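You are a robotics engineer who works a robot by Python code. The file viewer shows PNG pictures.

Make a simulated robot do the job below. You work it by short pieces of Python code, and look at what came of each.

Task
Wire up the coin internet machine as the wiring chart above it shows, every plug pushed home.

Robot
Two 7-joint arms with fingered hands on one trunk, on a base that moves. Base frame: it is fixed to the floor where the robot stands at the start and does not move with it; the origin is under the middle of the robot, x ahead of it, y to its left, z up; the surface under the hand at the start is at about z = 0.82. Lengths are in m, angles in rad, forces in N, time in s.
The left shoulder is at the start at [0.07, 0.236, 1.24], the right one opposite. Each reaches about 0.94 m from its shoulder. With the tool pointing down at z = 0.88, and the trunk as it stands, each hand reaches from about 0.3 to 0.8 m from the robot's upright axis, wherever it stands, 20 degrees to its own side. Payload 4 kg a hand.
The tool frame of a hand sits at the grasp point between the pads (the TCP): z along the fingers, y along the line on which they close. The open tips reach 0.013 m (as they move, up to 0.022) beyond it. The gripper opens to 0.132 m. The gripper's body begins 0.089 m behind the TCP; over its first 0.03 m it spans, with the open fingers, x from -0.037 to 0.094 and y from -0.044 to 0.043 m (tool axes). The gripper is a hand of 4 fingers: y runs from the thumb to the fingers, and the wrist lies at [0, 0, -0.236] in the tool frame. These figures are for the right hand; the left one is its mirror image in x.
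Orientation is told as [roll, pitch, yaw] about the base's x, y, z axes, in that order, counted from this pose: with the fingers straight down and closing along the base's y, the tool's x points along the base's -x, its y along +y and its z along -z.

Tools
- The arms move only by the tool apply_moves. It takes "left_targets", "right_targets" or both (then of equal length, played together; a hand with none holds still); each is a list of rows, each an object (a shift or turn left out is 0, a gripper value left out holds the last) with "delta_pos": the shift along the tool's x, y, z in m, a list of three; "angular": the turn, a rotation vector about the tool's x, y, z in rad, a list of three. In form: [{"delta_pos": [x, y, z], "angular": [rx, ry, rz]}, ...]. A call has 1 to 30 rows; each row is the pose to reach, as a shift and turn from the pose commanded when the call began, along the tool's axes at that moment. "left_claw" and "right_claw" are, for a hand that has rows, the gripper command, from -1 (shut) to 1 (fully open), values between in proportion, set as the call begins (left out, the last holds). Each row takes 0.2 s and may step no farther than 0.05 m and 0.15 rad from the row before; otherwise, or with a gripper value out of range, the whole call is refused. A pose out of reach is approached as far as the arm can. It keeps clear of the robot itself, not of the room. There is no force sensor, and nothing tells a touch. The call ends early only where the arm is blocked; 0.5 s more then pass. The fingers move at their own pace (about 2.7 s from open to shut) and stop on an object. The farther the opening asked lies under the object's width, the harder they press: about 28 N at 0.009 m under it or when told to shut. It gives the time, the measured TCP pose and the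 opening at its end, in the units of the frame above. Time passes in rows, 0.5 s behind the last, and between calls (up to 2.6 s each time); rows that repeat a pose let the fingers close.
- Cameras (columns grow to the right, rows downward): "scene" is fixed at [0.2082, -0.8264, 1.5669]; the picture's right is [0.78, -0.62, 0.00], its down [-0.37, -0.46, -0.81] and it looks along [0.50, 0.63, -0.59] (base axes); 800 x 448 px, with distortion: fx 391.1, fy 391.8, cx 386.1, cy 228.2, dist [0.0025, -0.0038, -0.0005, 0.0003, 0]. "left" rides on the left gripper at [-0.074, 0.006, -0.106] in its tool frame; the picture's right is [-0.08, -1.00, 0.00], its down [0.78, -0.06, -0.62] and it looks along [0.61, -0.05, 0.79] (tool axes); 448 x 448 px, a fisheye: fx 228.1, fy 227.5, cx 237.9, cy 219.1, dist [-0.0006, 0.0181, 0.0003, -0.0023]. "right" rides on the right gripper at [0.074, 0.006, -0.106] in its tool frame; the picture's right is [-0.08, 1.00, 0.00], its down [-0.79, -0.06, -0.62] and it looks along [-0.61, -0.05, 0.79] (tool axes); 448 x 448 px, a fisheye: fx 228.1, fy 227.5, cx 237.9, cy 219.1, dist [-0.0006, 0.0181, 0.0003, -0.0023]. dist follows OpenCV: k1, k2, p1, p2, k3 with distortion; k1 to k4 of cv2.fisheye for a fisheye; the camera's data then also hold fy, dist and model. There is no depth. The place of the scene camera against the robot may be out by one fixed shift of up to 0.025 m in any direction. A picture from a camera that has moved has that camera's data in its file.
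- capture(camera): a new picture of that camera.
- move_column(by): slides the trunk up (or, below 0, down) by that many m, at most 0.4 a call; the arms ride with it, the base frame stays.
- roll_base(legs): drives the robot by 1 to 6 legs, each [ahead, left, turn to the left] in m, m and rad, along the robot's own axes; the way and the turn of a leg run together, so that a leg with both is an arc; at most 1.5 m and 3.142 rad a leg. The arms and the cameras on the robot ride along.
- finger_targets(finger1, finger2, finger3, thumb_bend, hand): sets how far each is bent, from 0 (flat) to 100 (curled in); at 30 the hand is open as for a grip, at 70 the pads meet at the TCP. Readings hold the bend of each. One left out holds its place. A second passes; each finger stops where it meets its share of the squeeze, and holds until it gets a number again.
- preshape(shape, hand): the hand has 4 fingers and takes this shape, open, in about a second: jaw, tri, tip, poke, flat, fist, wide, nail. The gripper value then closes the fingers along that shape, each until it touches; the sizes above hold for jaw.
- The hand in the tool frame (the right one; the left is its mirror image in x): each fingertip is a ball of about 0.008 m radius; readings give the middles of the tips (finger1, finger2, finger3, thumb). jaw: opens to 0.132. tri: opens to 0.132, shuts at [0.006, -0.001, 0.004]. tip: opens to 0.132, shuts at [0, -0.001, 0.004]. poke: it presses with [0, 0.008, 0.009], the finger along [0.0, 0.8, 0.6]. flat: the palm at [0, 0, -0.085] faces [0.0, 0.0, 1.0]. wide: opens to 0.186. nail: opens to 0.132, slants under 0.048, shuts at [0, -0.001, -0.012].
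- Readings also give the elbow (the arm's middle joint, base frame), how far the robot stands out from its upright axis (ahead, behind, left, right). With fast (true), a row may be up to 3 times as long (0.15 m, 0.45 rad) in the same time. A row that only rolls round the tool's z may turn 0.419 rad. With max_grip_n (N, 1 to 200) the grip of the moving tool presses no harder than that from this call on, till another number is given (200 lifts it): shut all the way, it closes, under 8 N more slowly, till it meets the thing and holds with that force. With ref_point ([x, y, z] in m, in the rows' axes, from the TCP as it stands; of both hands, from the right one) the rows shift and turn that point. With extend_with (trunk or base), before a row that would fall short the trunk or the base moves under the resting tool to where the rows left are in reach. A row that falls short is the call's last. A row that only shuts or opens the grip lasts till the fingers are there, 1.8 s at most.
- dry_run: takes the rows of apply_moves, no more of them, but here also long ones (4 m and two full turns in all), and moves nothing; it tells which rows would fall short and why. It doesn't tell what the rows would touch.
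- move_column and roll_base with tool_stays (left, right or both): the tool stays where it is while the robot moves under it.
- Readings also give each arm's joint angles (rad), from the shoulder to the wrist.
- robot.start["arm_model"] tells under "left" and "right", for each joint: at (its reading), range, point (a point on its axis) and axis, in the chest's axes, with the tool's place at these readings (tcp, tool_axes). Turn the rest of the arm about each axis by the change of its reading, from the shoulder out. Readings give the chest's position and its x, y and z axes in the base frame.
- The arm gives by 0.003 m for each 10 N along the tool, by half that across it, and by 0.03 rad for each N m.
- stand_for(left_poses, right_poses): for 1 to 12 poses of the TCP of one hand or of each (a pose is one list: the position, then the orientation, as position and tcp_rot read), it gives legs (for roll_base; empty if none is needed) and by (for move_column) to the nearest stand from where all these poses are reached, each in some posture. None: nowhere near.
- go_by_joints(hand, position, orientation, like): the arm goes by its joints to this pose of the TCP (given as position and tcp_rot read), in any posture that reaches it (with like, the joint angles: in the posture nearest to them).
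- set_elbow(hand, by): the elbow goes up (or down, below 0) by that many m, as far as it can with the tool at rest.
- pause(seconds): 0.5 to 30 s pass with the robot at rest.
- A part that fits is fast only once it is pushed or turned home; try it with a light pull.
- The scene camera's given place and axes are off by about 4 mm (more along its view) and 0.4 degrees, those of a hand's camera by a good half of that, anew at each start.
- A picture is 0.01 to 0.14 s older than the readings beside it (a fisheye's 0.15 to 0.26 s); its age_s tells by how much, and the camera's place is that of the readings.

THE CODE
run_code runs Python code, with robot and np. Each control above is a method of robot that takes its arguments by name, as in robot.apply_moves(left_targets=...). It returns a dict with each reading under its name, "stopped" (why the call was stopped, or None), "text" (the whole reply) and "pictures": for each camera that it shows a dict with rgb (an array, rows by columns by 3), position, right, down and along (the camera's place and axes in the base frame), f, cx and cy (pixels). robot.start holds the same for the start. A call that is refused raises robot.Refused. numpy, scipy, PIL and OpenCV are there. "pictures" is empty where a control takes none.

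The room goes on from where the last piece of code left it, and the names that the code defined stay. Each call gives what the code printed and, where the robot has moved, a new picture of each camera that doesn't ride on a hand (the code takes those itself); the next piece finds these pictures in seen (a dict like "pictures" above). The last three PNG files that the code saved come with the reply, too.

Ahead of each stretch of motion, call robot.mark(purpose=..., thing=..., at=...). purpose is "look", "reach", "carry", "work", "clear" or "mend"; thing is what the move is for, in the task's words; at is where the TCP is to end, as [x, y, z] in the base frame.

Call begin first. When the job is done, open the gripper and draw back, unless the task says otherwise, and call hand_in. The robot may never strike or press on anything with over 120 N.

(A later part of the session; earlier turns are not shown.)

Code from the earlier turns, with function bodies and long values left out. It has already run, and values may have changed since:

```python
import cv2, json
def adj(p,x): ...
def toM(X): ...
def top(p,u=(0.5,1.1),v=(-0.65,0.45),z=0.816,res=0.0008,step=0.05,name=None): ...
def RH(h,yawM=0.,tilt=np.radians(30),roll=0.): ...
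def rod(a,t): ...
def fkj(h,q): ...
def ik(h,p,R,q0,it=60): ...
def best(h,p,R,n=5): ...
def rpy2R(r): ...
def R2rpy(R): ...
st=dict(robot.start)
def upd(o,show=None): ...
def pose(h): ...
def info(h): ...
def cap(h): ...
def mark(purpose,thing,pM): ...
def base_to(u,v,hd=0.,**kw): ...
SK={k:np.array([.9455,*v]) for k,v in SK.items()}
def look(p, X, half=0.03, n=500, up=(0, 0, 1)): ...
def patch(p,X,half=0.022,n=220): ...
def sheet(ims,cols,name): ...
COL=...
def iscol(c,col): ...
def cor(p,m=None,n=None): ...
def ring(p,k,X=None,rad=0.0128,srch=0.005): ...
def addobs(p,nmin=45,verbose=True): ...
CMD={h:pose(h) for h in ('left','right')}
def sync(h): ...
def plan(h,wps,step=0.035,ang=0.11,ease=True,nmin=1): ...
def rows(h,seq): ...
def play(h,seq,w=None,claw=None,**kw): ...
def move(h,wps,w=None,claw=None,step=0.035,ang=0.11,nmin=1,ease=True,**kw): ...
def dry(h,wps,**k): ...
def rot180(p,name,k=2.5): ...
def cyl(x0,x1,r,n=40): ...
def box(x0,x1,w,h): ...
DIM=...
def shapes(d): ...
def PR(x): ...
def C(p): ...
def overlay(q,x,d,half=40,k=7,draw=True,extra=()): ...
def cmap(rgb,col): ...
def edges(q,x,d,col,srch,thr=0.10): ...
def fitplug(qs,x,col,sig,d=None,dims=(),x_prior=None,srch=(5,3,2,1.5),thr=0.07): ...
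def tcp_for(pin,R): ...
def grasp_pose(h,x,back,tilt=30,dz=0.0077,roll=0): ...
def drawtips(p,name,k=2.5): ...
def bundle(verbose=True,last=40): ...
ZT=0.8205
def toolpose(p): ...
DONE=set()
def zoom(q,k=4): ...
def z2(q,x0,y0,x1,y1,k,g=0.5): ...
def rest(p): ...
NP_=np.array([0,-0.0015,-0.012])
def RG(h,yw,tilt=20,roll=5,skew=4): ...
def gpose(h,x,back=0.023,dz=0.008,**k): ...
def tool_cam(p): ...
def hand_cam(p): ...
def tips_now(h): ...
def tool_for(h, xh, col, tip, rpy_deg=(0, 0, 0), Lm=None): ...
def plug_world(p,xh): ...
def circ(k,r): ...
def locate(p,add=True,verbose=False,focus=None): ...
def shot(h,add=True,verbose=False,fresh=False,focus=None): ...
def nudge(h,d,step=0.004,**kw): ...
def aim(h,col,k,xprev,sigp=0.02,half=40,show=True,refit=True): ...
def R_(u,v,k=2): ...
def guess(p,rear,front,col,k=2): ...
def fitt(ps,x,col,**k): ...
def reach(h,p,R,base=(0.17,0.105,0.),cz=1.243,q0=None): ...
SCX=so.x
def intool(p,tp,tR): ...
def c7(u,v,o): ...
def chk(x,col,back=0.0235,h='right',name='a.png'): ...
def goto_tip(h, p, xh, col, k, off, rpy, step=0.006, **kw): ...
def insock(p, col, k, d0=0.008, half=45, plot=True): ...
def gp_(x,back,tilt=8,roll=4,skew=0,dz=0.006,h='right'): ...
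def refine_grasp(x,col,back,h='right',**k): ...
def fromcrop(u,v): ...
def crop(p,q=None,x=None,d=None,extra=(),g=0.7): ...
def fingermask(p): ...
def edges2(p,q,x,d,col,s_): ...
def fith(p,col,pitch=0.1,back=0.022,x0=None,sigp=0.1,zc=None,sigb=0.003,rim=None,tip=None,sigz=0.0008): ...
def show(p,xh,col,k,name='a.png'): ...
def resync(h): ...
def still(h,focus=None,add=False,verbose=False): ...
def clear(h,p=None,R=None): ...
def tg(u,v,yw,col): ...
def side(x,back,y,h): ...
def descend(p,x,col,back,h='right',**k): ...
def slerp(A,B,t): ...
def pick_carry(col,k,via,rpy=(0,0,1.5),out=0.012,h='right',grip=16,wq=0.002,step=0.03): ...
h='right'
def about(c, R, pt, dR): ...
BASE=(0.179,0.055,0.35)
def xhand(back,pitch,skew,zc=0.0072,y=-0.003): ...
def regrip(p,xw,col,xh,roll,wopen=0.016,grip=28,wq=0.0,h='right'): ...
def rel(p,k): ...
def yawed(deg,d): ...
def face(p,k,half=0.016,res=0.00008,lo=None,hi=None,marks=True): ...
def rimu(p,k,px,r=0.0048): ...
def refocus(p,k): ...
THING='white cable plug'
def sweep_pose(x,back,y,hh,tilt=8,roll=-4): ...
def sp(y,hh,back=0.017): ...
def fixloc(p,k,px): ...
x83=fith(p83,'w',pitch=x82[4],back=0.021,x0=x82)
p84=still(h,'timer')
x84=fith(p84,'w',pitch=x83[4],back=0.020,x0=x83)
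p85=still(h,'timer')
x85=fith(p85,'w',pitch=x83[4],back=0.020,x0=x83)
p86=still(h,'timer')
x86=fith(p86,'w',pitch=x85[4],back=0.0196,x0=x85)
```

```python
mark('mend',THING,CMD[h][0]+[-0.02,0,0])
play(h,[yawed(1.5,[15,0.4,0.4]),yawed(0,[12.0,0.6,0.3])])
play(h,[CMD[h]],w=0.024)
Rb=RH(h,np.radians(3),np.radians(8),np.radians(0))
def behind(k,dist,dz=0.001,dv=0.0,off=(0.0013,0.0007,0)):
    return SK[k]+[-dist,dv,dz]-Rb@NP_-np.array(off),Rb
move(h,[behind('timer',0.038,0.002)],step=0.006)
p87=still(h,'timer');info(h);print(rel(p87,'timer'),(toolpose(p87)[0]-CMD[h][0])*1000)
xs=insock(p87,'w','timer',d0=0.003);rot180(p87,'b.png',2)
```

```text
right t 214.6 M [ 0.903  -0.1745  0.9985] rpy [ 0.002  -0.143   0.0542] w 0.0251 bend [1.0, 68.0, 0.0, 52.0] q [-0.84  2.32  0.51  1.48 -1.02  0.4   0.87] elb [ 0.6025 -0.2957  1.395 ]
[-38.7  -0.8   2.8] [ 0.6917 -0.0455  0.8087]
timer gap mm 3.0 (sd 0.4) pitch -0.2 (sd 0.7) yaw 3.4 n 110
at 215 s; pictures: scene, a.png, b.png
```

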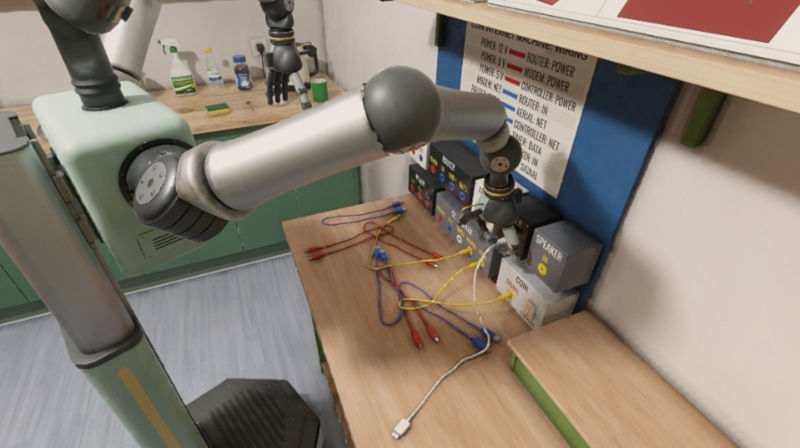

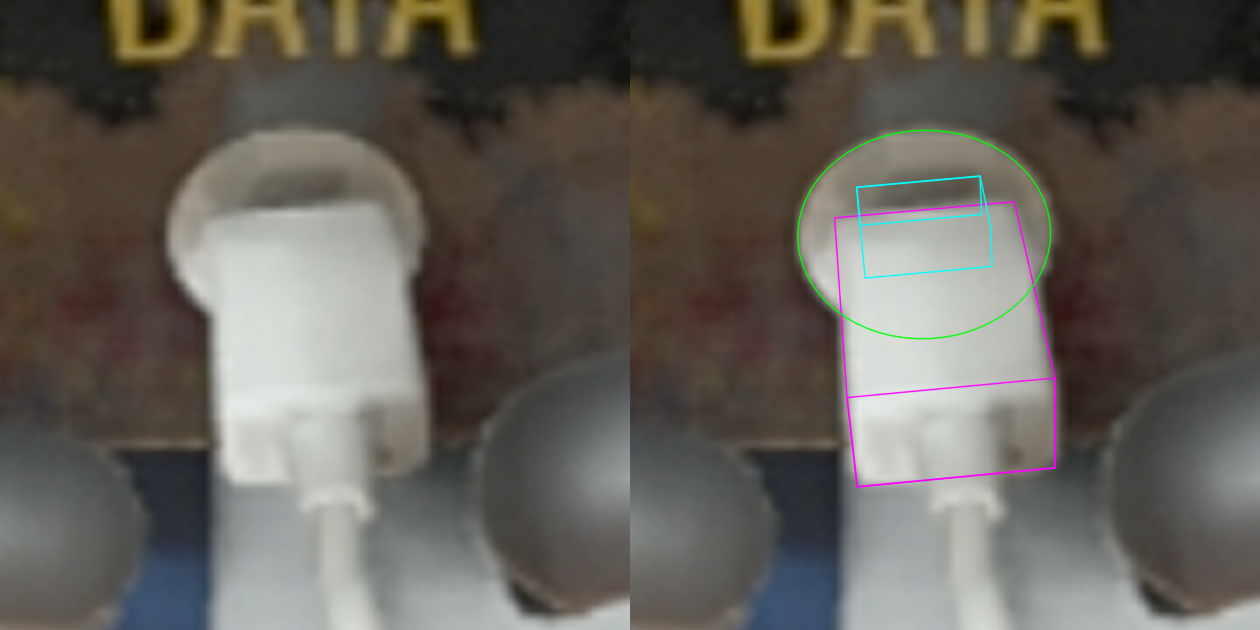

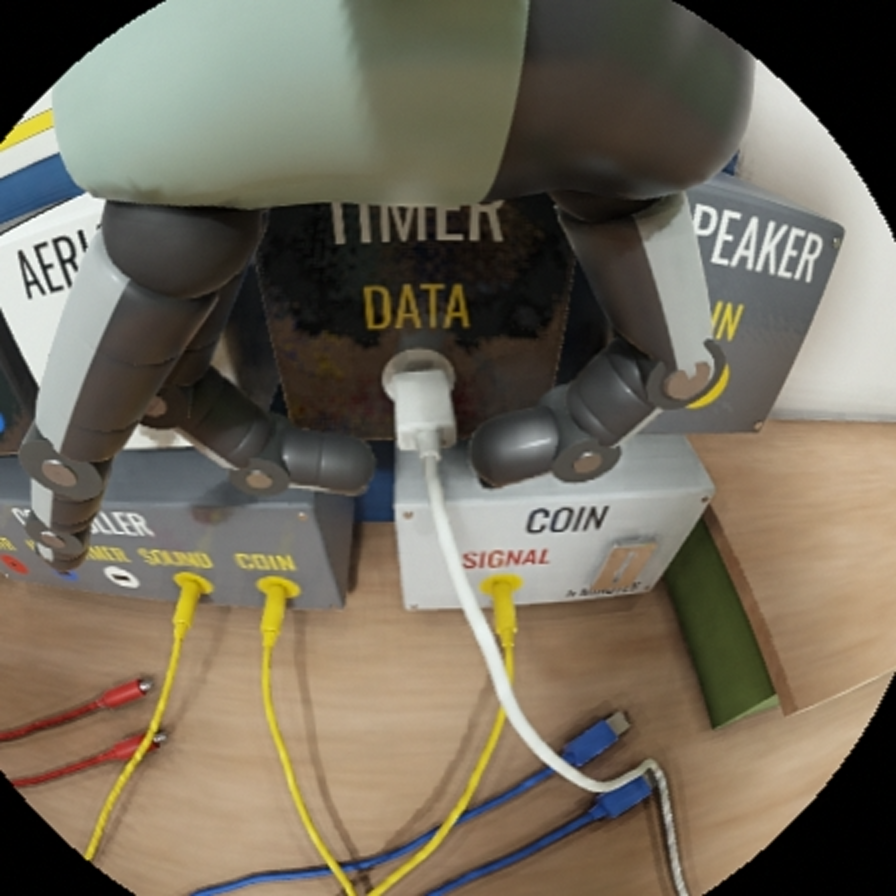

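```python
cA,RA=CMD[h]; cA=cA.copy();pin=cA+RA@NP_
mark('work',THING,cA+[0.005,0,-0.002])
play(h,[yawed(0,[0,0.5,-1.5])],w=0.0,max_grip_n=20)
p88=still(h,'timer');info(h);print(rel(p88,'timer'),(toolpose(p88)[0]-CMD[h][0])*1000)
xs=insock(p88,'w','timer',d0=0.003)
```

```text
right t 215.9 M [ 0.9018 -0.1734  0.9959] rpy [ 0.002  -0.143   0.0542] w 0.0013 bend [1.0, 75.0, 0.0, 59.0] q [-0.84  2.32  0.51  1.48 -1.01  0.4   0.87] elb [ 0.6041 -0.2988  1.391 ]
[-38.6  -0.1   1. ] [0.7185 0.1547 0.4756]
timer gap mm 2.3 (sd 0.5) pitch 2.7 (sd 0.8) yaw 2.4 n 92
at 216 s; pictures: scene, a.png
```

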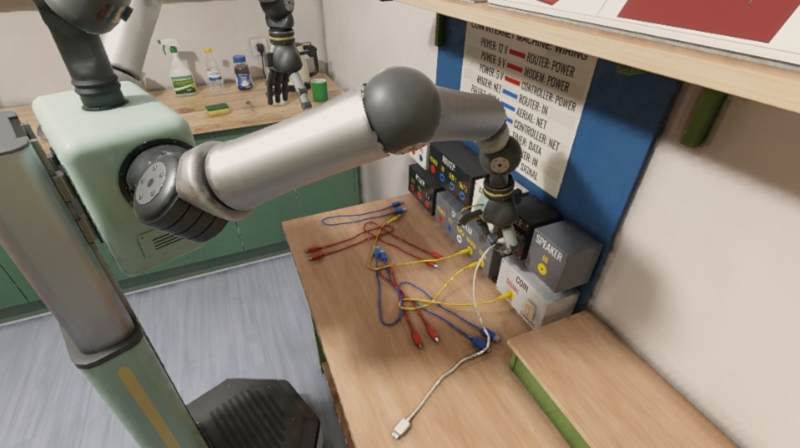

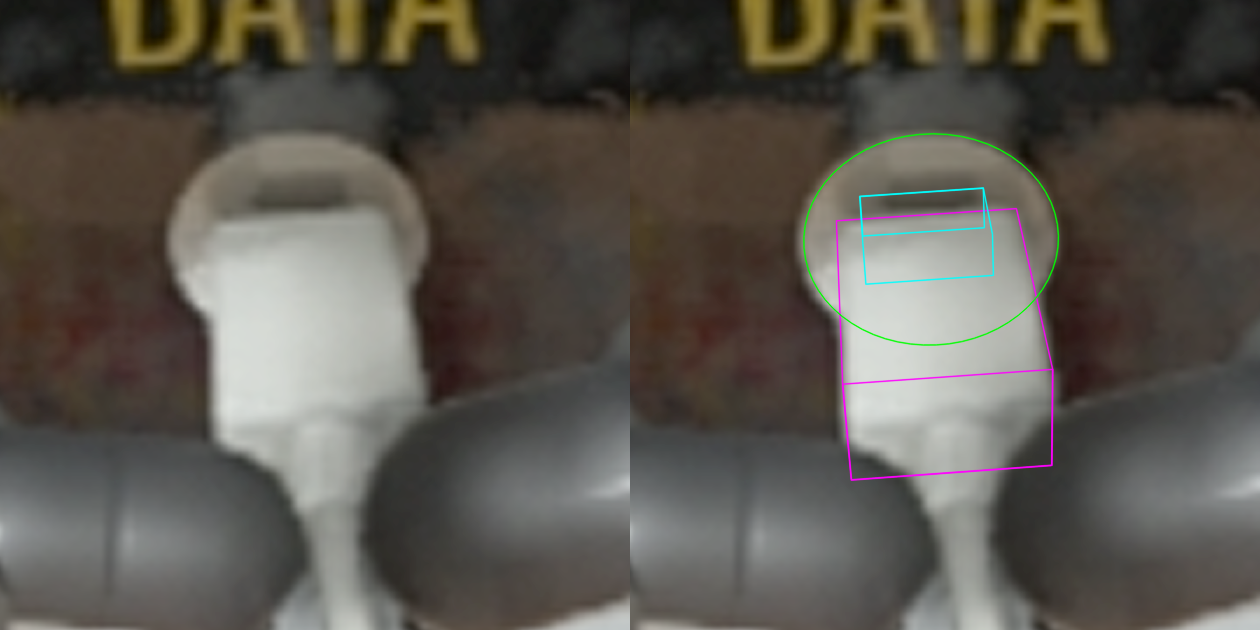

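```python
play(h,[yawed(0,[3,1.0,-1.7]),yawed(0,[6,1.6,-1.7]),yawed(0,[8,2.0,-1.9]),yawed(0,[9.5,2.0,-1.9])],max_grip_n=28)
p89=still(h,'timer');info(h);print(rel(p89,'timer'),(toolpose(p89)[0]-CMD[h][0])*1000,clear(h,*toolpose(p89)))
xs=insock(p89,'w','timer',d0=0.001)
```

```text
right t 217.7 M [ 0.9049 -0.1717  0.9957] rpy [ 0.003  -0.14    0.0542] w 0.0 bend [24.0, 76.0, 15.0, 90.0] q [-0.87  2.34  0.51  1.45 -1.01  0.42  0.87] elb [ 0.6066 -0.2899  1.3874]
[-37.5   1.7  -0.1] [-7.6953  0.4006 -0.1548] [55.3 30.3 10.5 29.7]
timer gap mm 1.3 (sd 0.5) pitch 3.7 (sd 0.9) yaw -2.5 n 75
at 218 s; pictures: scene, a.png
```

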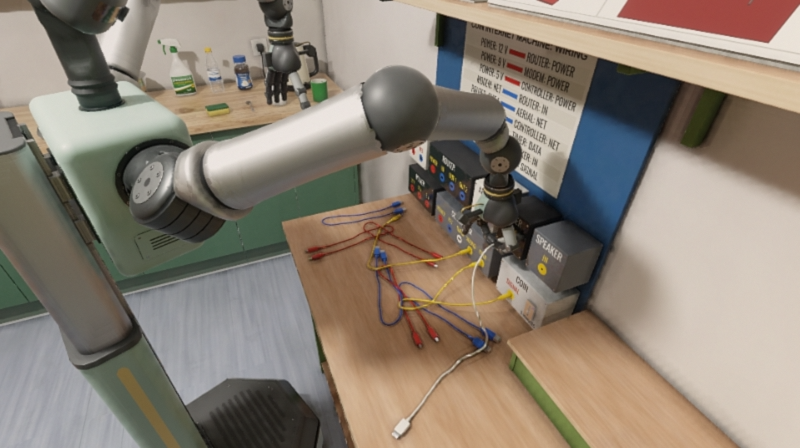

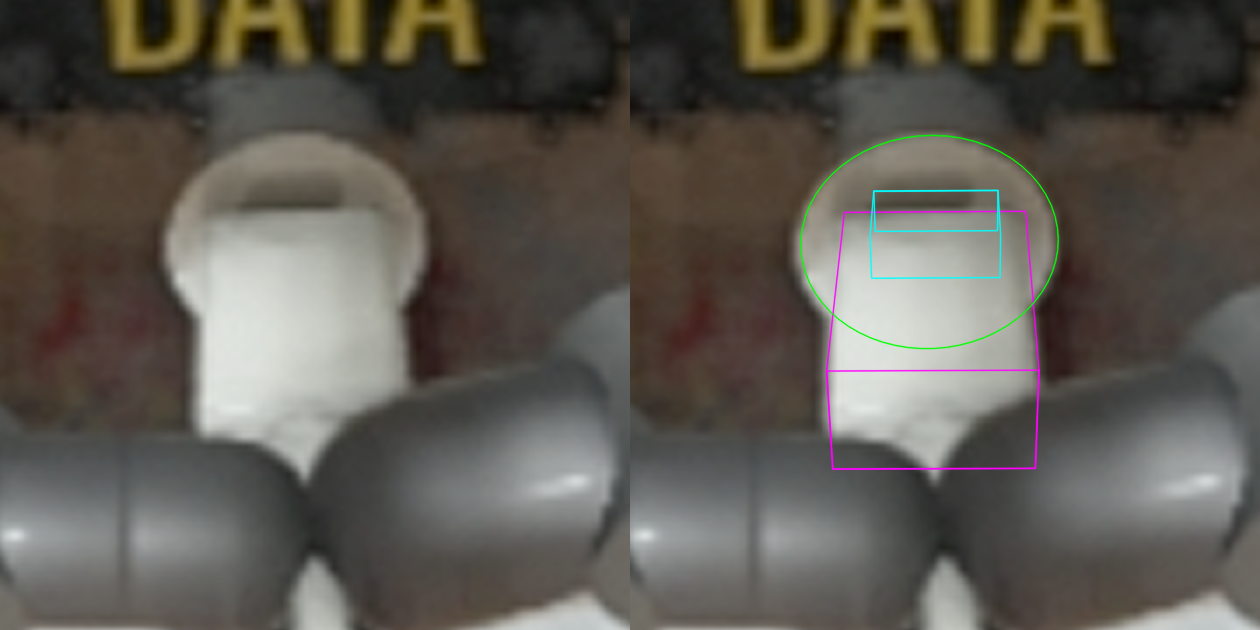

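```python
print(st['chest position'],st['chest axes'],st['robot x, y, heading'])
o=robot.dry_run(right_targets=[{'delta_pos':[0,0,0]}]);print(o['text'][:1500])
q=np.array(st['right_joint angles']);P,Rr,J,ps=fkj(h,q);A=np.array(st['chest axes']);print(toM(np.array(st['chest position'])+A.T@P),toM(np.array(st['chest position'])+A@P),pose(h)[0],CMD[h][0])
def face2(p,k,half=0.016,res=0.00008):
    im=face(p,k,half,res,marks=False);n=im.shape[0]//2;d=DIM[COL[k][0] if COL[k][0] in DIM else 'w']
    for a in np.arange(0,360,20):cv2.circle(im,(int(n+0.012/res*np.cos(np.radians(a))),int(n+0.012/res*np.sin(np.radians(a)))),1,(255,0,255),-1)
    for sx in (-1,1):
        for sy in (-1,1):cv2.circle(im,(int(n+sx*d['W']/2/res),int(n+sy*d['H']/2/res)),2,(255,0,0),-1)
    return im
print(COL)
sheet([face2(p,'timer') for p in (p84,p85,p86,p87,p88,p89)],3,'a.png')
```

```text
[0.1885, 0.006, 1.246] [[0.9967, 0.0816, -0.0003], [-0.0816, 0.9967, -0.0003], [0.0002, 0.0004, 1.0]] [0.1872, 0.0049, 0.079]
every row is in reach
right fingertips at the last pose, as now bent (base frame): [[0.828, -0.328, 0.99], [0.832, -0.407, 1.007], [0.874, -0.331, 0.999], [0.829, -0.422, 1.008]]
[ 0.9018 -0.1729  0.9969] [ 0.855  -0.2871  0.9969] [ 0.9049 -0.1717  0.9957] [ 0.9128 -0.1726  0.9958]
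{'mPOW': 'r', 'mNET': 'b', 'rPOW': 'r', 'rIN': 'b', 'OUT1': 'b', 'OUT2': 'b', 'aer': 'b', 'timer': 'w', 'spk': 'y', '12V': 'r', '9V': 'r', '5V': 'r', 'cPOW': 'r', 'cNET': 'b', 'cTIM': 'w', 'cSND': 'y', 'cCOIN': 'y', 'coin': 'y'}
timer cam rel [-113.   -9.   89.]
timer cam rel [-109.   -9.   88.]
timer cam rel [-107.  -13.   89.]
timer cam rel [-126.    1.   85.]
timer cam rel [-126.    2.   83.]
timer cam rel [-124.    4.   83.]
at 218 s; pictures: scene, a.png
```

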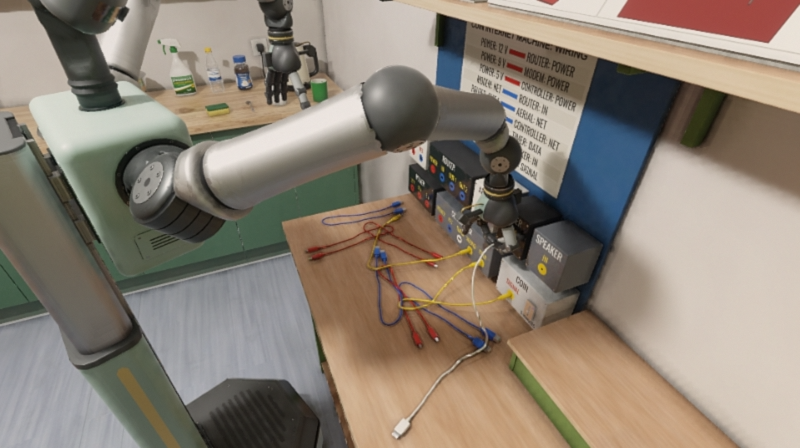

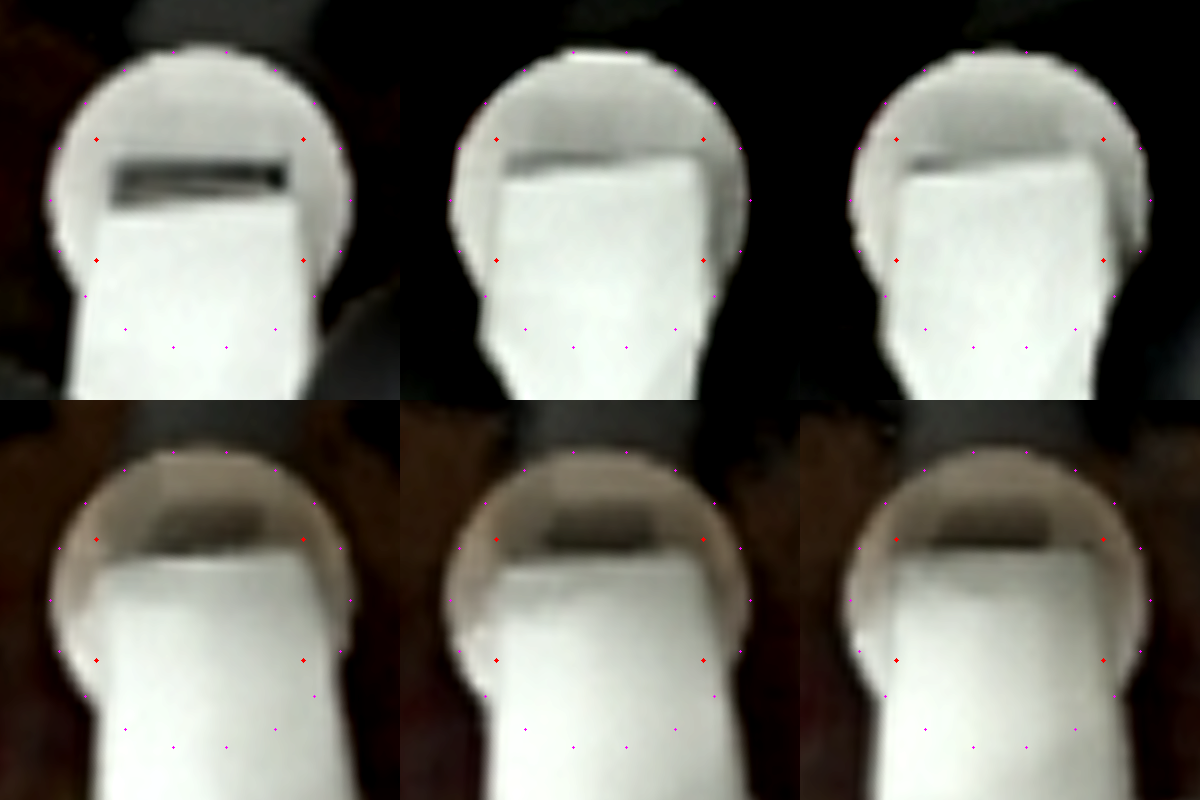

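```python
play(h,[yawed(0,[11.5,1.5,-1.3]),yawed(0,[13.5,1.0,-2.0]),yawed(0,[15.5,1.3,-1.6])])
p90=still(h,'timer');info(h);print(rel(p90,'timer'),(toolpose(p90)[0]-CMD[h][0])*1000,clear(h,*toolpose(p90)),st['chest position'],st['robot x, y, heading'])
sheet([face2(p,'timer') for p in (p87,p89,p90)],3,'a.png')
```

```text
right t 219.2 M [ 0.9069 -0.173   0.9957] rpy [ 0.001  -0.138   0.0522] w 0.0 bend [26.0, 76.0, 15.0, 90.0] q [-0.88  2.35  0.51  1.43 -1.    0.43  0.86] elb [ 0.6086 -0.288   1.3864]
[-34.8   1.1   0.6] [-11.0412   0.5133   0.2068] [52.6 27.3  7.6 27. ] [0.1856, 0.0075, 1.2461] [0.1871, 0.0049, 0.079]
timer cam rel [-126.    1.   85.]
timer cam rel [-124.    4.   83.]
timer cam rel [-122.    3.   84.]
at 219 s; pictures: scene, a.png
```

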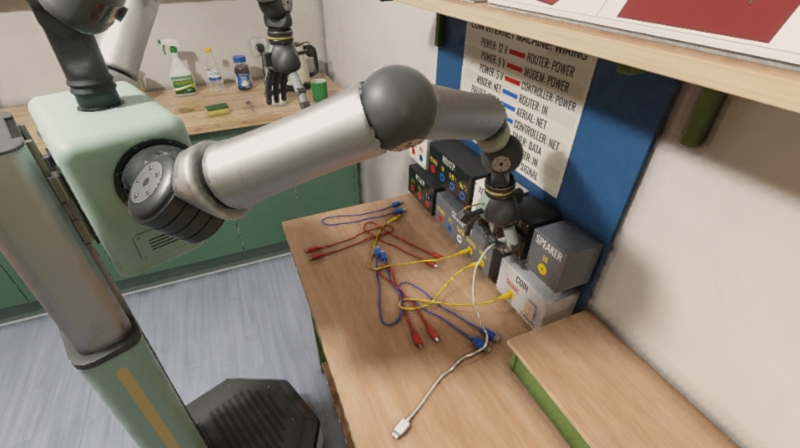

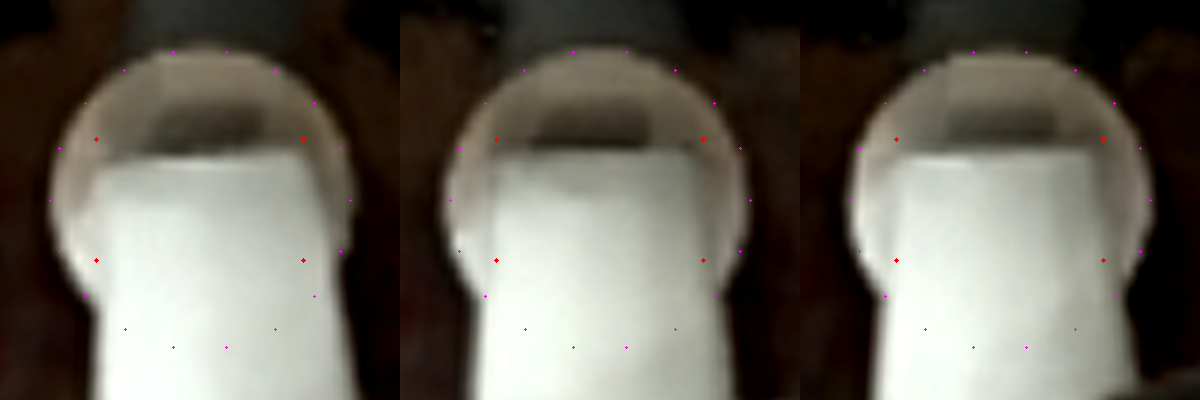

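```python
sheet([crop(p89),crop(p90)],2,'a.png');print(st['right_fingertips'])
```

```text
[[0.0235, 0.0783, 0.0028], [0.0, 0.0055, -0.0124], [-0.0228, 0.0874, 0.0004], [0.0005, -0.0106, -0.0129]]
at 219 s; pictures: a.png
```

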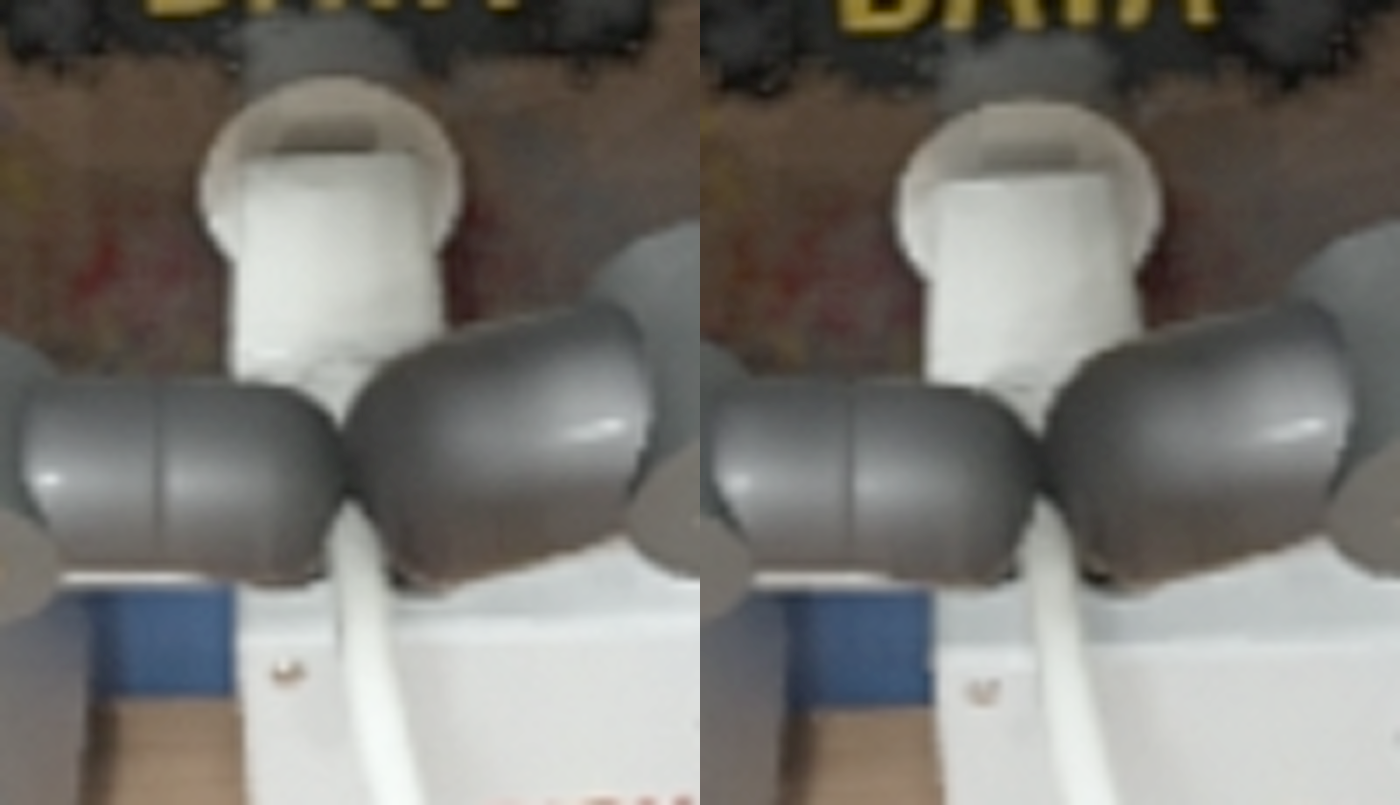

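```python
play(h,[yawed(0,[10,1.2,-1.6]),yawed(0,[5,1.0,-1.6]),yawed(0,[1.2,0.8,-1.6])])
p91=still(h,'timer');print(rel(p91,'timer'),(toolpose(p91)[0]-CMD[h][0])*1000,st['chest position'])
sheet([face2(p,'timer') for p in (p89,p90,p91)],3,'a.png');sheet([crop(p90),crop(p91)],2,'b.png')
sc=adj(cap('scene'),SCX)
top(sc,u=(0.48,0.96),v=(-0.62,0.40),z=ZT+0.004,res=0.0008,name='c.png');
```

```text
[-39.6   1.2   1. ] [-1.4697  1.1065  0.6325] [0.1903, 0.0057, 1.2471]
timer cam rel [-124.    4.   83.]
timer cam rel [-122.    3.   84.]
timer cam rel [-127.    3.   83.]
at 220 s; pictures: scene, a.png, b.png, c.png
```

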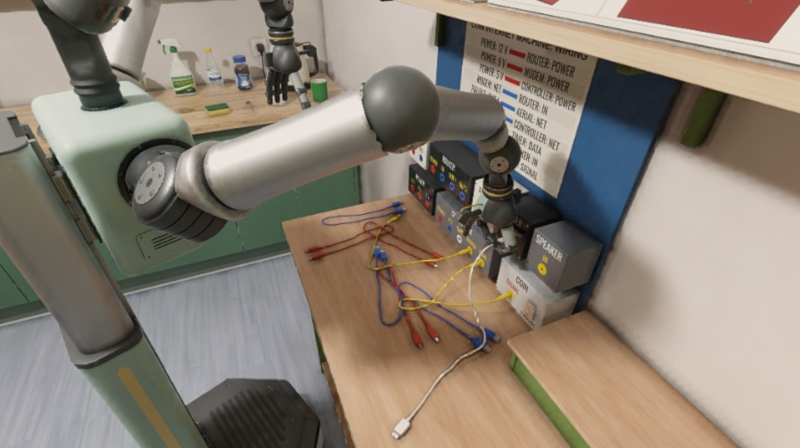

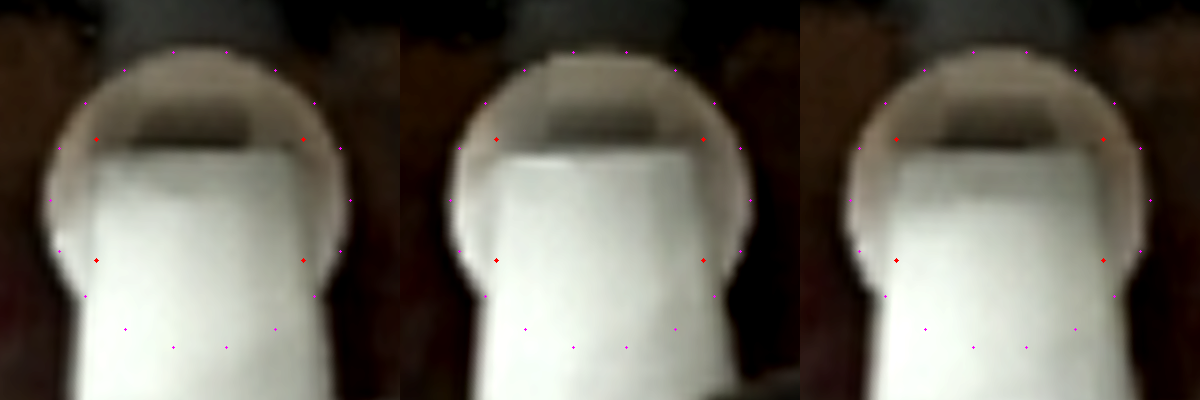

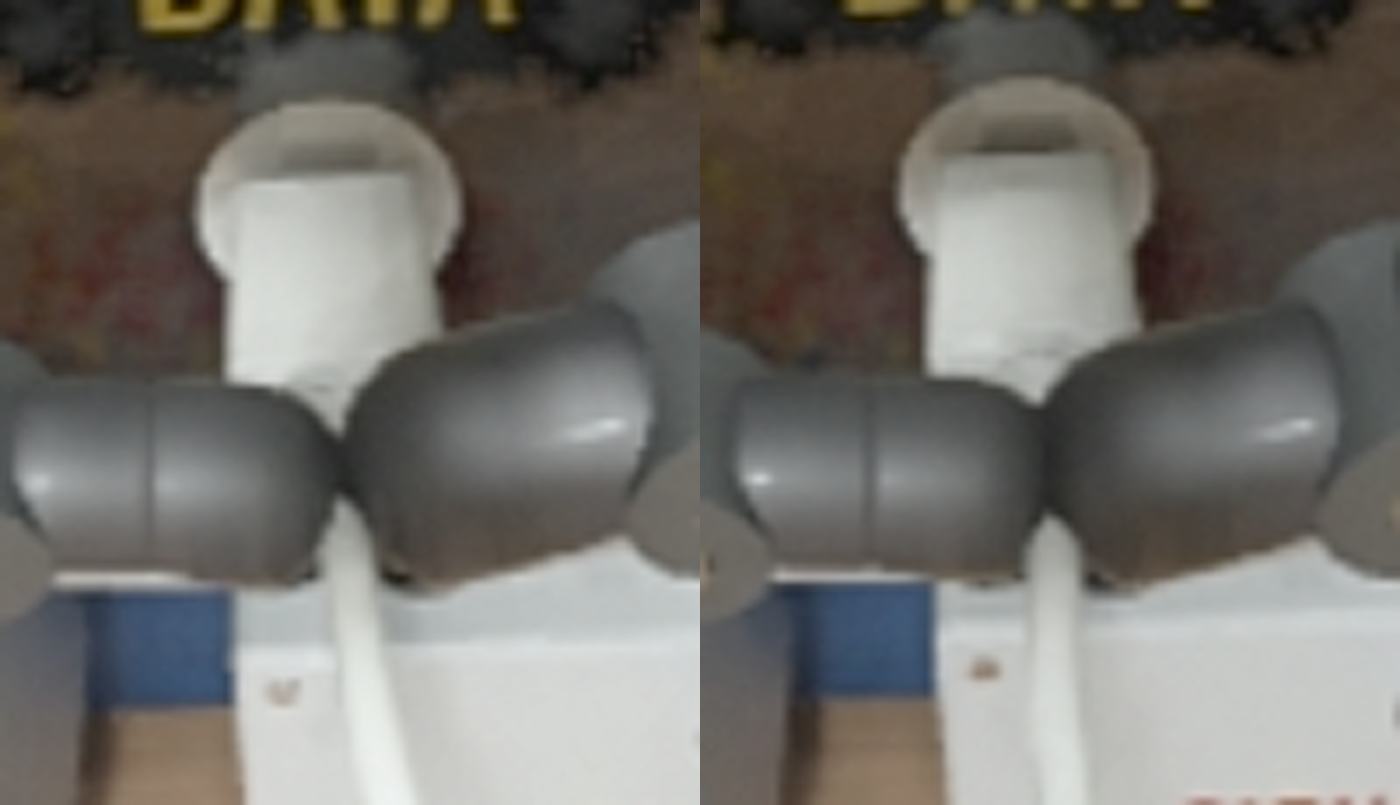

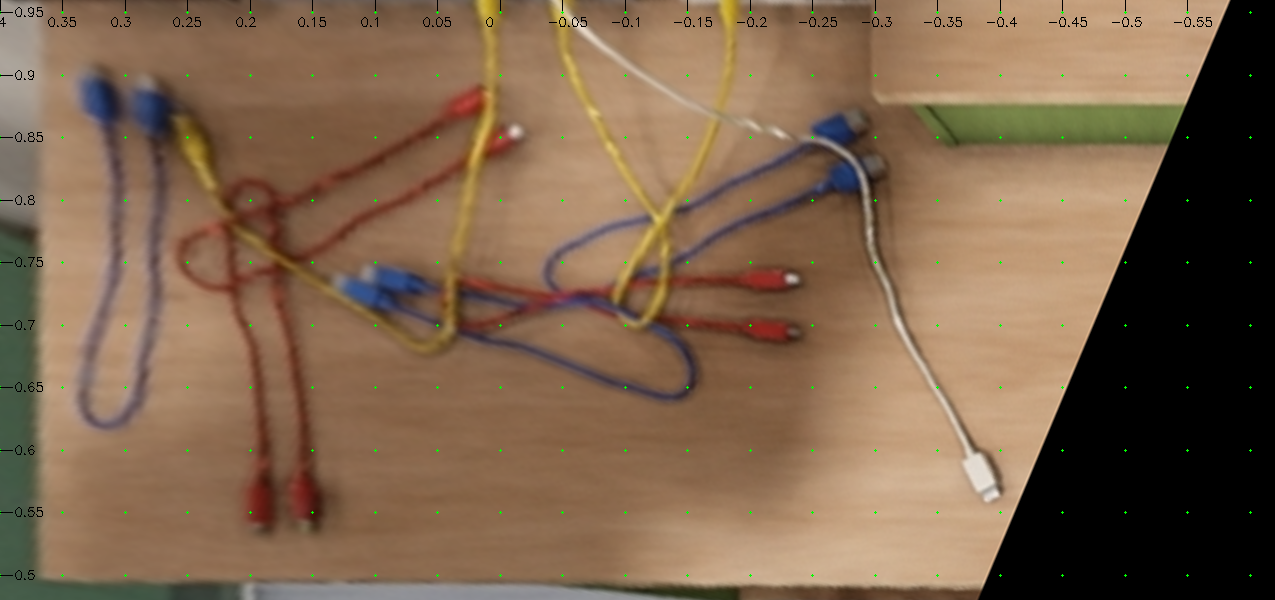

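```python
play(h,[yawed(0,[-0.8,0.8,-1.6]),yawed(0,[-2.8,0.8,-1.6])])
p92=still(h,'timer',verbose=True);print(rel(p92,'timer'),(toolpose(p92)[0]-CMD[h][0])*1000,st['chest position'],st['robot x, y, heading'])
sheet([crop(p91),crop(p92)],2,'b.png')
```

```text
rings [('spk', 52, 0.0122)] n [ 0.0004  0.0002  0.0001  0.     -0.0004  0.0006]
[-41.1   0.9   1.9] [1.0906 0.8332 1.5285] [0.1913, 0.0052, 1.2471] [0.1873, 0.0049, 0.079]
at 222 s; pictures: scene, b.png
```

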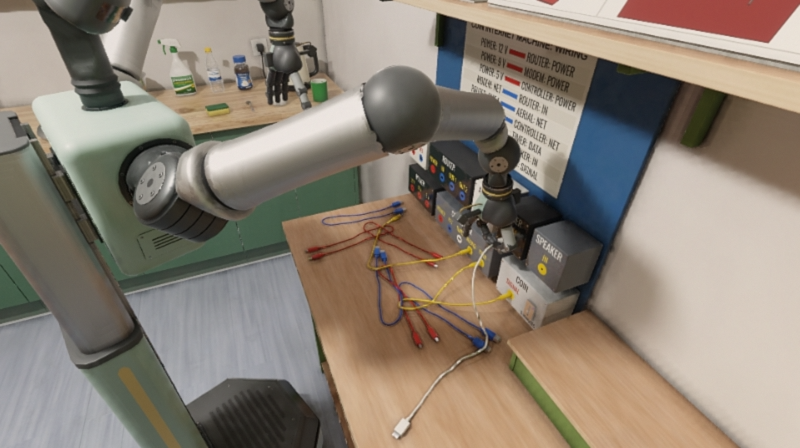

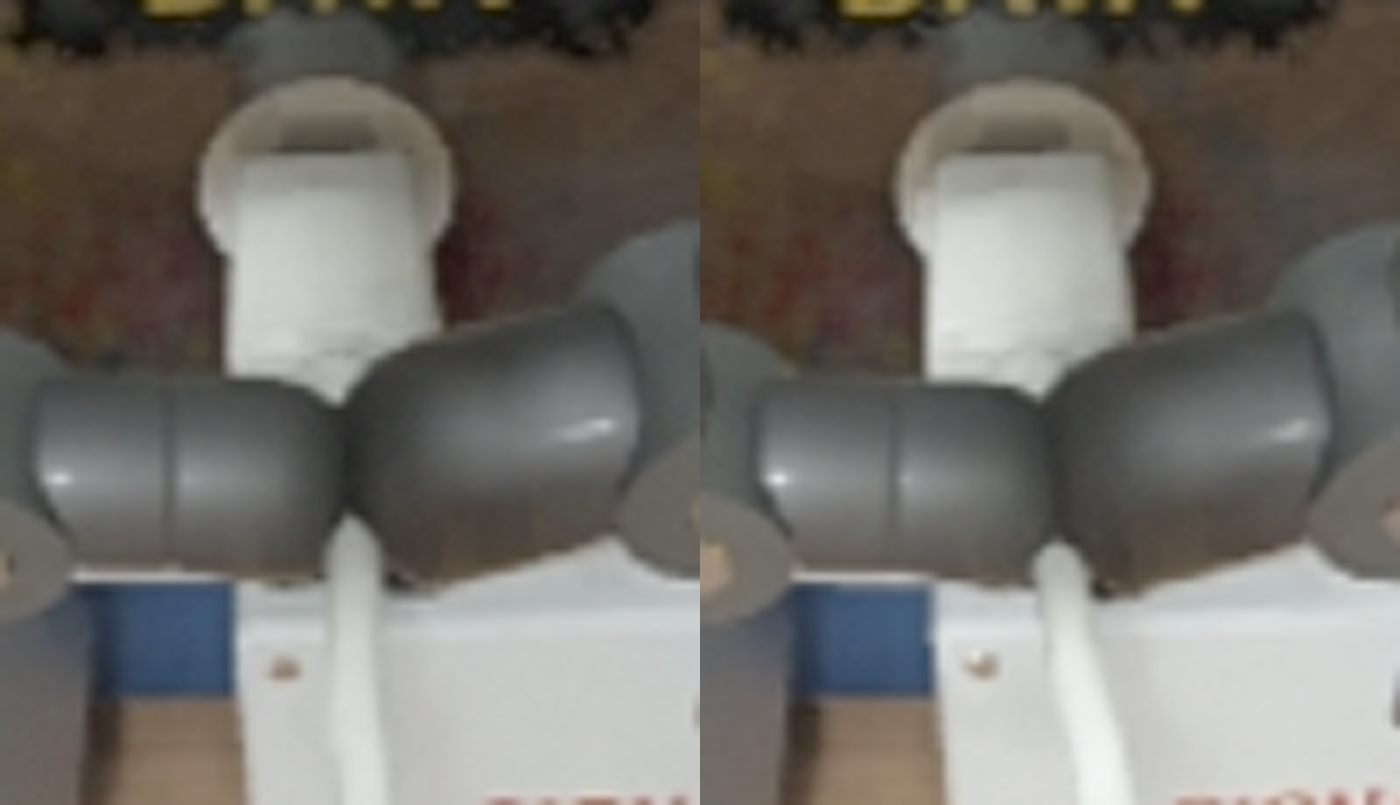

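```python
xw2=tg(0.570,-0.389,205,'w')
q_now=np.array(st['right_joint angles'])
for base in (BASE,(0.179,0.0,0.1),(0.179,0.0,-0.1)):
  for yw in (205,190,-155):
    g,Rg=gp_(tg(0.570,-0.389,yw,'w'),0.024)
    print(base,yw,reach(h,g,Rg,base,1.247,q0=np.r_[q_now[:6],-2.8 if yw>0 else 2.8]),reach(h,g,Rg,base,1.247,q0=[1.75,1.63,-2.07,1.63,-1.34,0.1,-2.8 if yw>0 else 2.8])[:3])
def dry(h,wps,**k):
    seq=plan(h,wps,**k);idx=np.linspace(0,len(seq)-1,min(30,len(seq))).round().astype(int)
    o=robot.dry_run(**{h+'_targets':rows(h,[seq[i] for i in idx])});print(len(seq),o['text'][:700])
def yawpath(pts,y0,y1,fr,tilt=(8,8),roll=(0,4)):
    return [(np.array(p,float),RH(h,np.radians(y0+(y1-y0)*f),np.radians(tilt[0]+(tilt[1]-tilt[0])*f),np.radians(roll[0]+(roll[1]-roll[0])*f))) for p,f in zip(pts,fr)]
g,Rg=gp_(xw2,0.024)
for y1 in (205,-155):
    dry(h,yawpath([(0.88,-0.175,1.03),(0.75,-0.25,1.0),(0.64,-0.35,0.92),g+[0,0,0.02]],3,y1,[0.02,0.35,0.8,1]),ang=0.13)
```

```text
(0.179, 0.055, 0.35) 205 (array([-0.48,  2.12, -0.58,  2.07, -0.55,  0.02, -2.75]), np.float64(0.0), np.float64(0.26), array([ 0.52, -0.4 ,  1.38])) (array([-0.27,  1.98, -0.63,  2.05, -0.76, -0.03, -2.82]), np.float64(0.0), np.float64(0.18))
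(0.179, 0.055, 0.35) 190 (array([-0.39,  2.05, -0.6 ,  2.02, -0.64,  0.07, -2.55]), np.float64(0.0), np.float64(0.45), array([ 0.5 , -0.41,  1.37])) (array([-0.1 ,  1.9 , -0.7 ,  2.  , -0.87,  0.01, -2.64]), np.float64(0.0), np.float64(0.36))
(0.179, 0.055, 0.35) -155 (array([-1.02,  1.27,  0.75,  1.98, -1.47, -0.32,  3.  ]), np.float64(0.0737), np.float64(0.0), array([ 0.38, -0.48,  1.19])) (array([ 1.01,  1.75, -1.53,  2.01, -1.21, -0.17,  3.  ]), np.float64(0.0943), np.float64(0.0))
(0.179, 0.0, 0.1) 205 (array([-0.97,  2.32,  0.17,  2.03, -0.74,  0.04, -2.56]), np.float64(0.0), np.float64(0.18), array([ 0.51, -0.45,  1.36])) (array([ 1.54,  1.24, -1.96,  1.97, -1.35, -0.18, -2.74]), np.float64(0.0), np.float64(0.12))
(0.179, 0.0, 0.1) 190 (array([-0.97,  2.29,  0.18,  1.99, -0.75,  0.1 , -2.34]), np.float64(0.0), np.float64(0.18), array([ 0.5 , -0.46,  1.36])) (array([ 1.52,  1.25, -1.93,  1.92, -1.35, -0.13, -2.54]), np.float64(0.0), np.float64(0.11))
(0.179, 0.0, 0.1) -155 (array([-1.15,  2.02,  0.72,  2.  , -1.18, -0.11,  3.  ]), np.float64(0.1897), np.float64(0.0), array([ 0.46, -0.51,  1.3 ])) (array([ 1.22,  1.26, -1.56,  1.95, -1.47, -0.23,  3.  ]), np.float64(0.1525), np.float64(0.0))
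(0.179, 0.0, -0.1) 205 (array([-1.14,  2.54,  0.43,  1.89, -0.8 ,  0.12, -2.57]), np.float64(0.0), np.float64(0.01), array([ 0.48, -0.45,  1.35])) (array([ 1.66,  0.88, -2.12,  1.83, -1.25, -0.07, -2.74]), np.float64(0.0), np.float64(0.21))
(0.179, 0.0, -0.1) 190 (array([-1.14,  2.52,  0.43,  1.85, -0.8 ,  0.18, -2.35]), np.float64(0.0), np.float64(0.01), array([ 0.48, -0.46,  1.34])) (array([ 1.64,  0.89, -2.08,  1.79, -1.27, -0.03, -2.54]), np.float64(0.0), np.float64(0.2))
(0.179, 0.0, -0.1) -155 (array([-1.15,  2.35,  0.85,  1.88, -1.2 , -0.03,  3.  ]), np.float64(0.2224), np.float64(0.0), array([ 0.44, -0.49,  1.34])) (array([ 1.29,  0.94, -1.59,  1.79, -1.47, -0.24,  3.  ]), np.float64(0.1404), np.float64(0.0))
34 right hand would fall short: row 27, 28, 29, 30 (row 27: joint 7 at its end (1 is at the shoulder); short by 0.003 m and 0.611 rad; another posture of the arm reaches the last pose; with extend_with the robot looks for a place from which the rows are in reach)
right fingertips at the last pose, as now bent (base frame): [[0.502, -0.599, 0.831], [0.469, -0.529, 0.845], [0.458, -0.613, 0.84], [0.467, -0.517, 0.846]]
27 right hand would fall short: row 22, 23, 24, 25, 26, 27 (row 22: joint 7 at its end (1 is at the shoulder); short by 0.004 m and 0.035 rad; another posture of the arm reaches the last pose; with extend_with the robot looks for a place from which the rows are in reach)
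right fingertips at the last pose, as now bent (base frame): [[0.502, -0.599, 0.831], [0.469, -0.529, 0.845], [0.458, -0.613, 0.84], [0.467, -0.517, 0.846]]
at 222 s; pictures: scene
```

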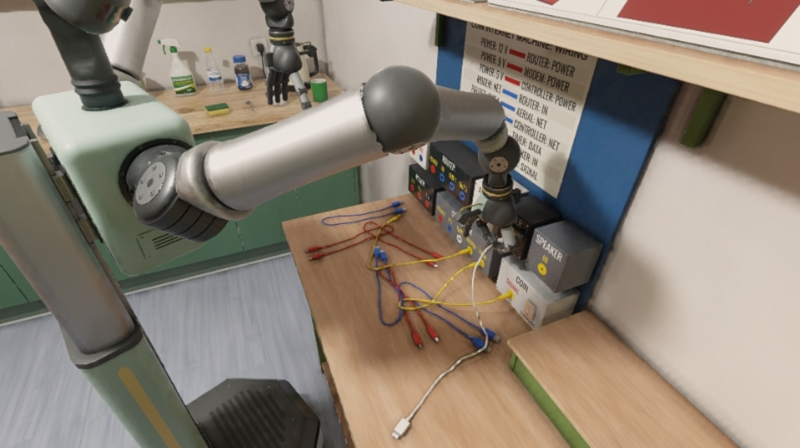

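```python
for y1 in (170,180,190,198):
    dry(h,yawpath([(0.88,-0.175,1.03),(0.75,-0.25,1.0),(0.64,-0.35,0.92),g+[0,0,0.02]],3,y1,[0.02,0.35,0.8,1]),ang=0.13)
dry(h,yawpath([(0.88,-0.175,1.03),(0.72,-0.18,1.0),(0.60,-0.25,0.95),g+[0,0.03,0.05],g+[0,0,0.02]],3,205,[0.02,0.5,0.95,1,1]),ang=0.13)
print([k for k in o.keys()])
```

```text
28 every row is in reach
right fingertips at the last pose, as now bent (base frame): [[0.454, -0.606, 0.831], [0.468, -0.53, 0.845], [0.411, -0.592, 0.84], [0.473, -0.519, 0.846]]
30 every row is in reach
right fingertips at the last pose, as now bent (base frame): [[0.468, -0.607, 0.831], [0.468, -0.53, 0.845], [0.423, -0.601, 0.84], [0.471, -0.518, 0.846]]
31 right hand would fall short: row 29, 30 (row 29: joint 7 at its end (1 is at the shoulder); short by 0.002 m and 0.681 rad; another posture of the arm reaches the last pose; with extend_with the robot looks for a place from which the rows are in reach)
right fingertips at the last pose, as now bent (base frame): [[0.482, -0.606, 0.831], [0.468, -0.53, 0.845], [0.436, -0.608, 0.84], [0.47, -0.518, 0.846]]
33 right hand would fall short: row 27, 28, 29, 30 (row 27: joint 5, 7 at its end (1 is at the shoulder); short by 0.002 m and 0.698 rad; another posture of the arm reaches the last pose; with extend_with the robot looks for a place from which the rows are in reach)
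right fingertips at the last pose, as now bent (base frame): [[0.493, -0.603, 0.831], [0.469, -0.53, 0.845], [0.448, -0.611, 0.84], [0.468, -0.518, 0.846]]
38 right hand would fall short: row 23, 24, 25, 26, 27, 28, 29, 30 (row 23: joint 4, 5 at its end (1 is at the shoulder); short by 0.006 m and 3.194 rad; another posture of the arm reaches the last pose; with extend_with the robot looks for a place from which the rows are in reach)
right fingertips at the last pose, as now bent (base frame): [[0.502, -0.599, 0.831], [0.469, -0.529, 0.845], [0.458, -0.613, 0.84], [0.467, -0.517, 0.846]]
['stopped', 'text', 'every row is in reach', 'right fingertips at the last pose, as now bent (base frame)', 'pictures']
at 222 s; pictures: scene
```

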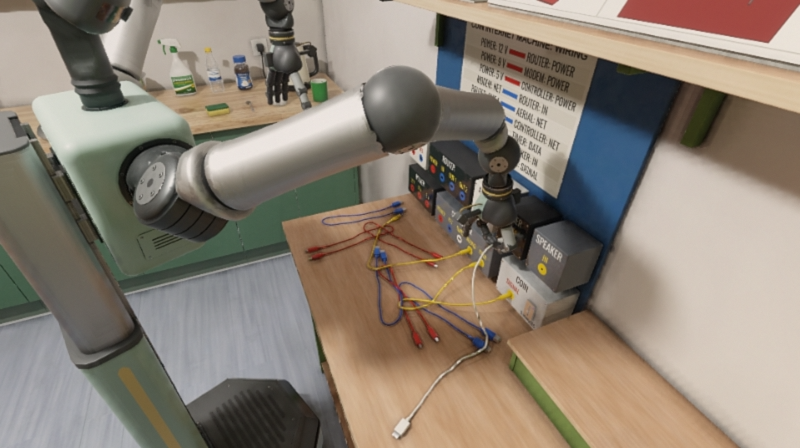

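```python
cA,RA=CMD[h]; cA=cA.copy()
mark('clear',THING,cA+[-0.01,0,0.03])
play(h,[(cA+[0.001,0,0],RA)],w=0.02)
DONE.add('timer')
THING='other white cable plug'
g,Rg=gp_(xw2,0.024)
mark('reach',THING,g+[0,0,0.06])
move(h,yawpath([(0.885,-0.177,1.025),(0.76,-0.245,1.02),(0.64,-0.35,0.94),g+[0,0,0.06]],3,178,[0.02,0.35,0.8,1]),w=0.027,ang=0.135,step=0.04)
p93=still(h);rot180(p93,'a.png',2);info(h)
```

```text
right t 229.1 M [ 0.5913 -0.3815  0.8737] rpy [ 0.072  -0.137   3.0982] w 0.0251 bend [1.0, 67.0, 1.0, 50.0] q [ 0.03  2.07 -0.78  2.1  -0.86  0.15 -2.4 ] elb [ 0.4494 -0.4294  1.3938]
at 229 s; pictures: scene, a.png
```

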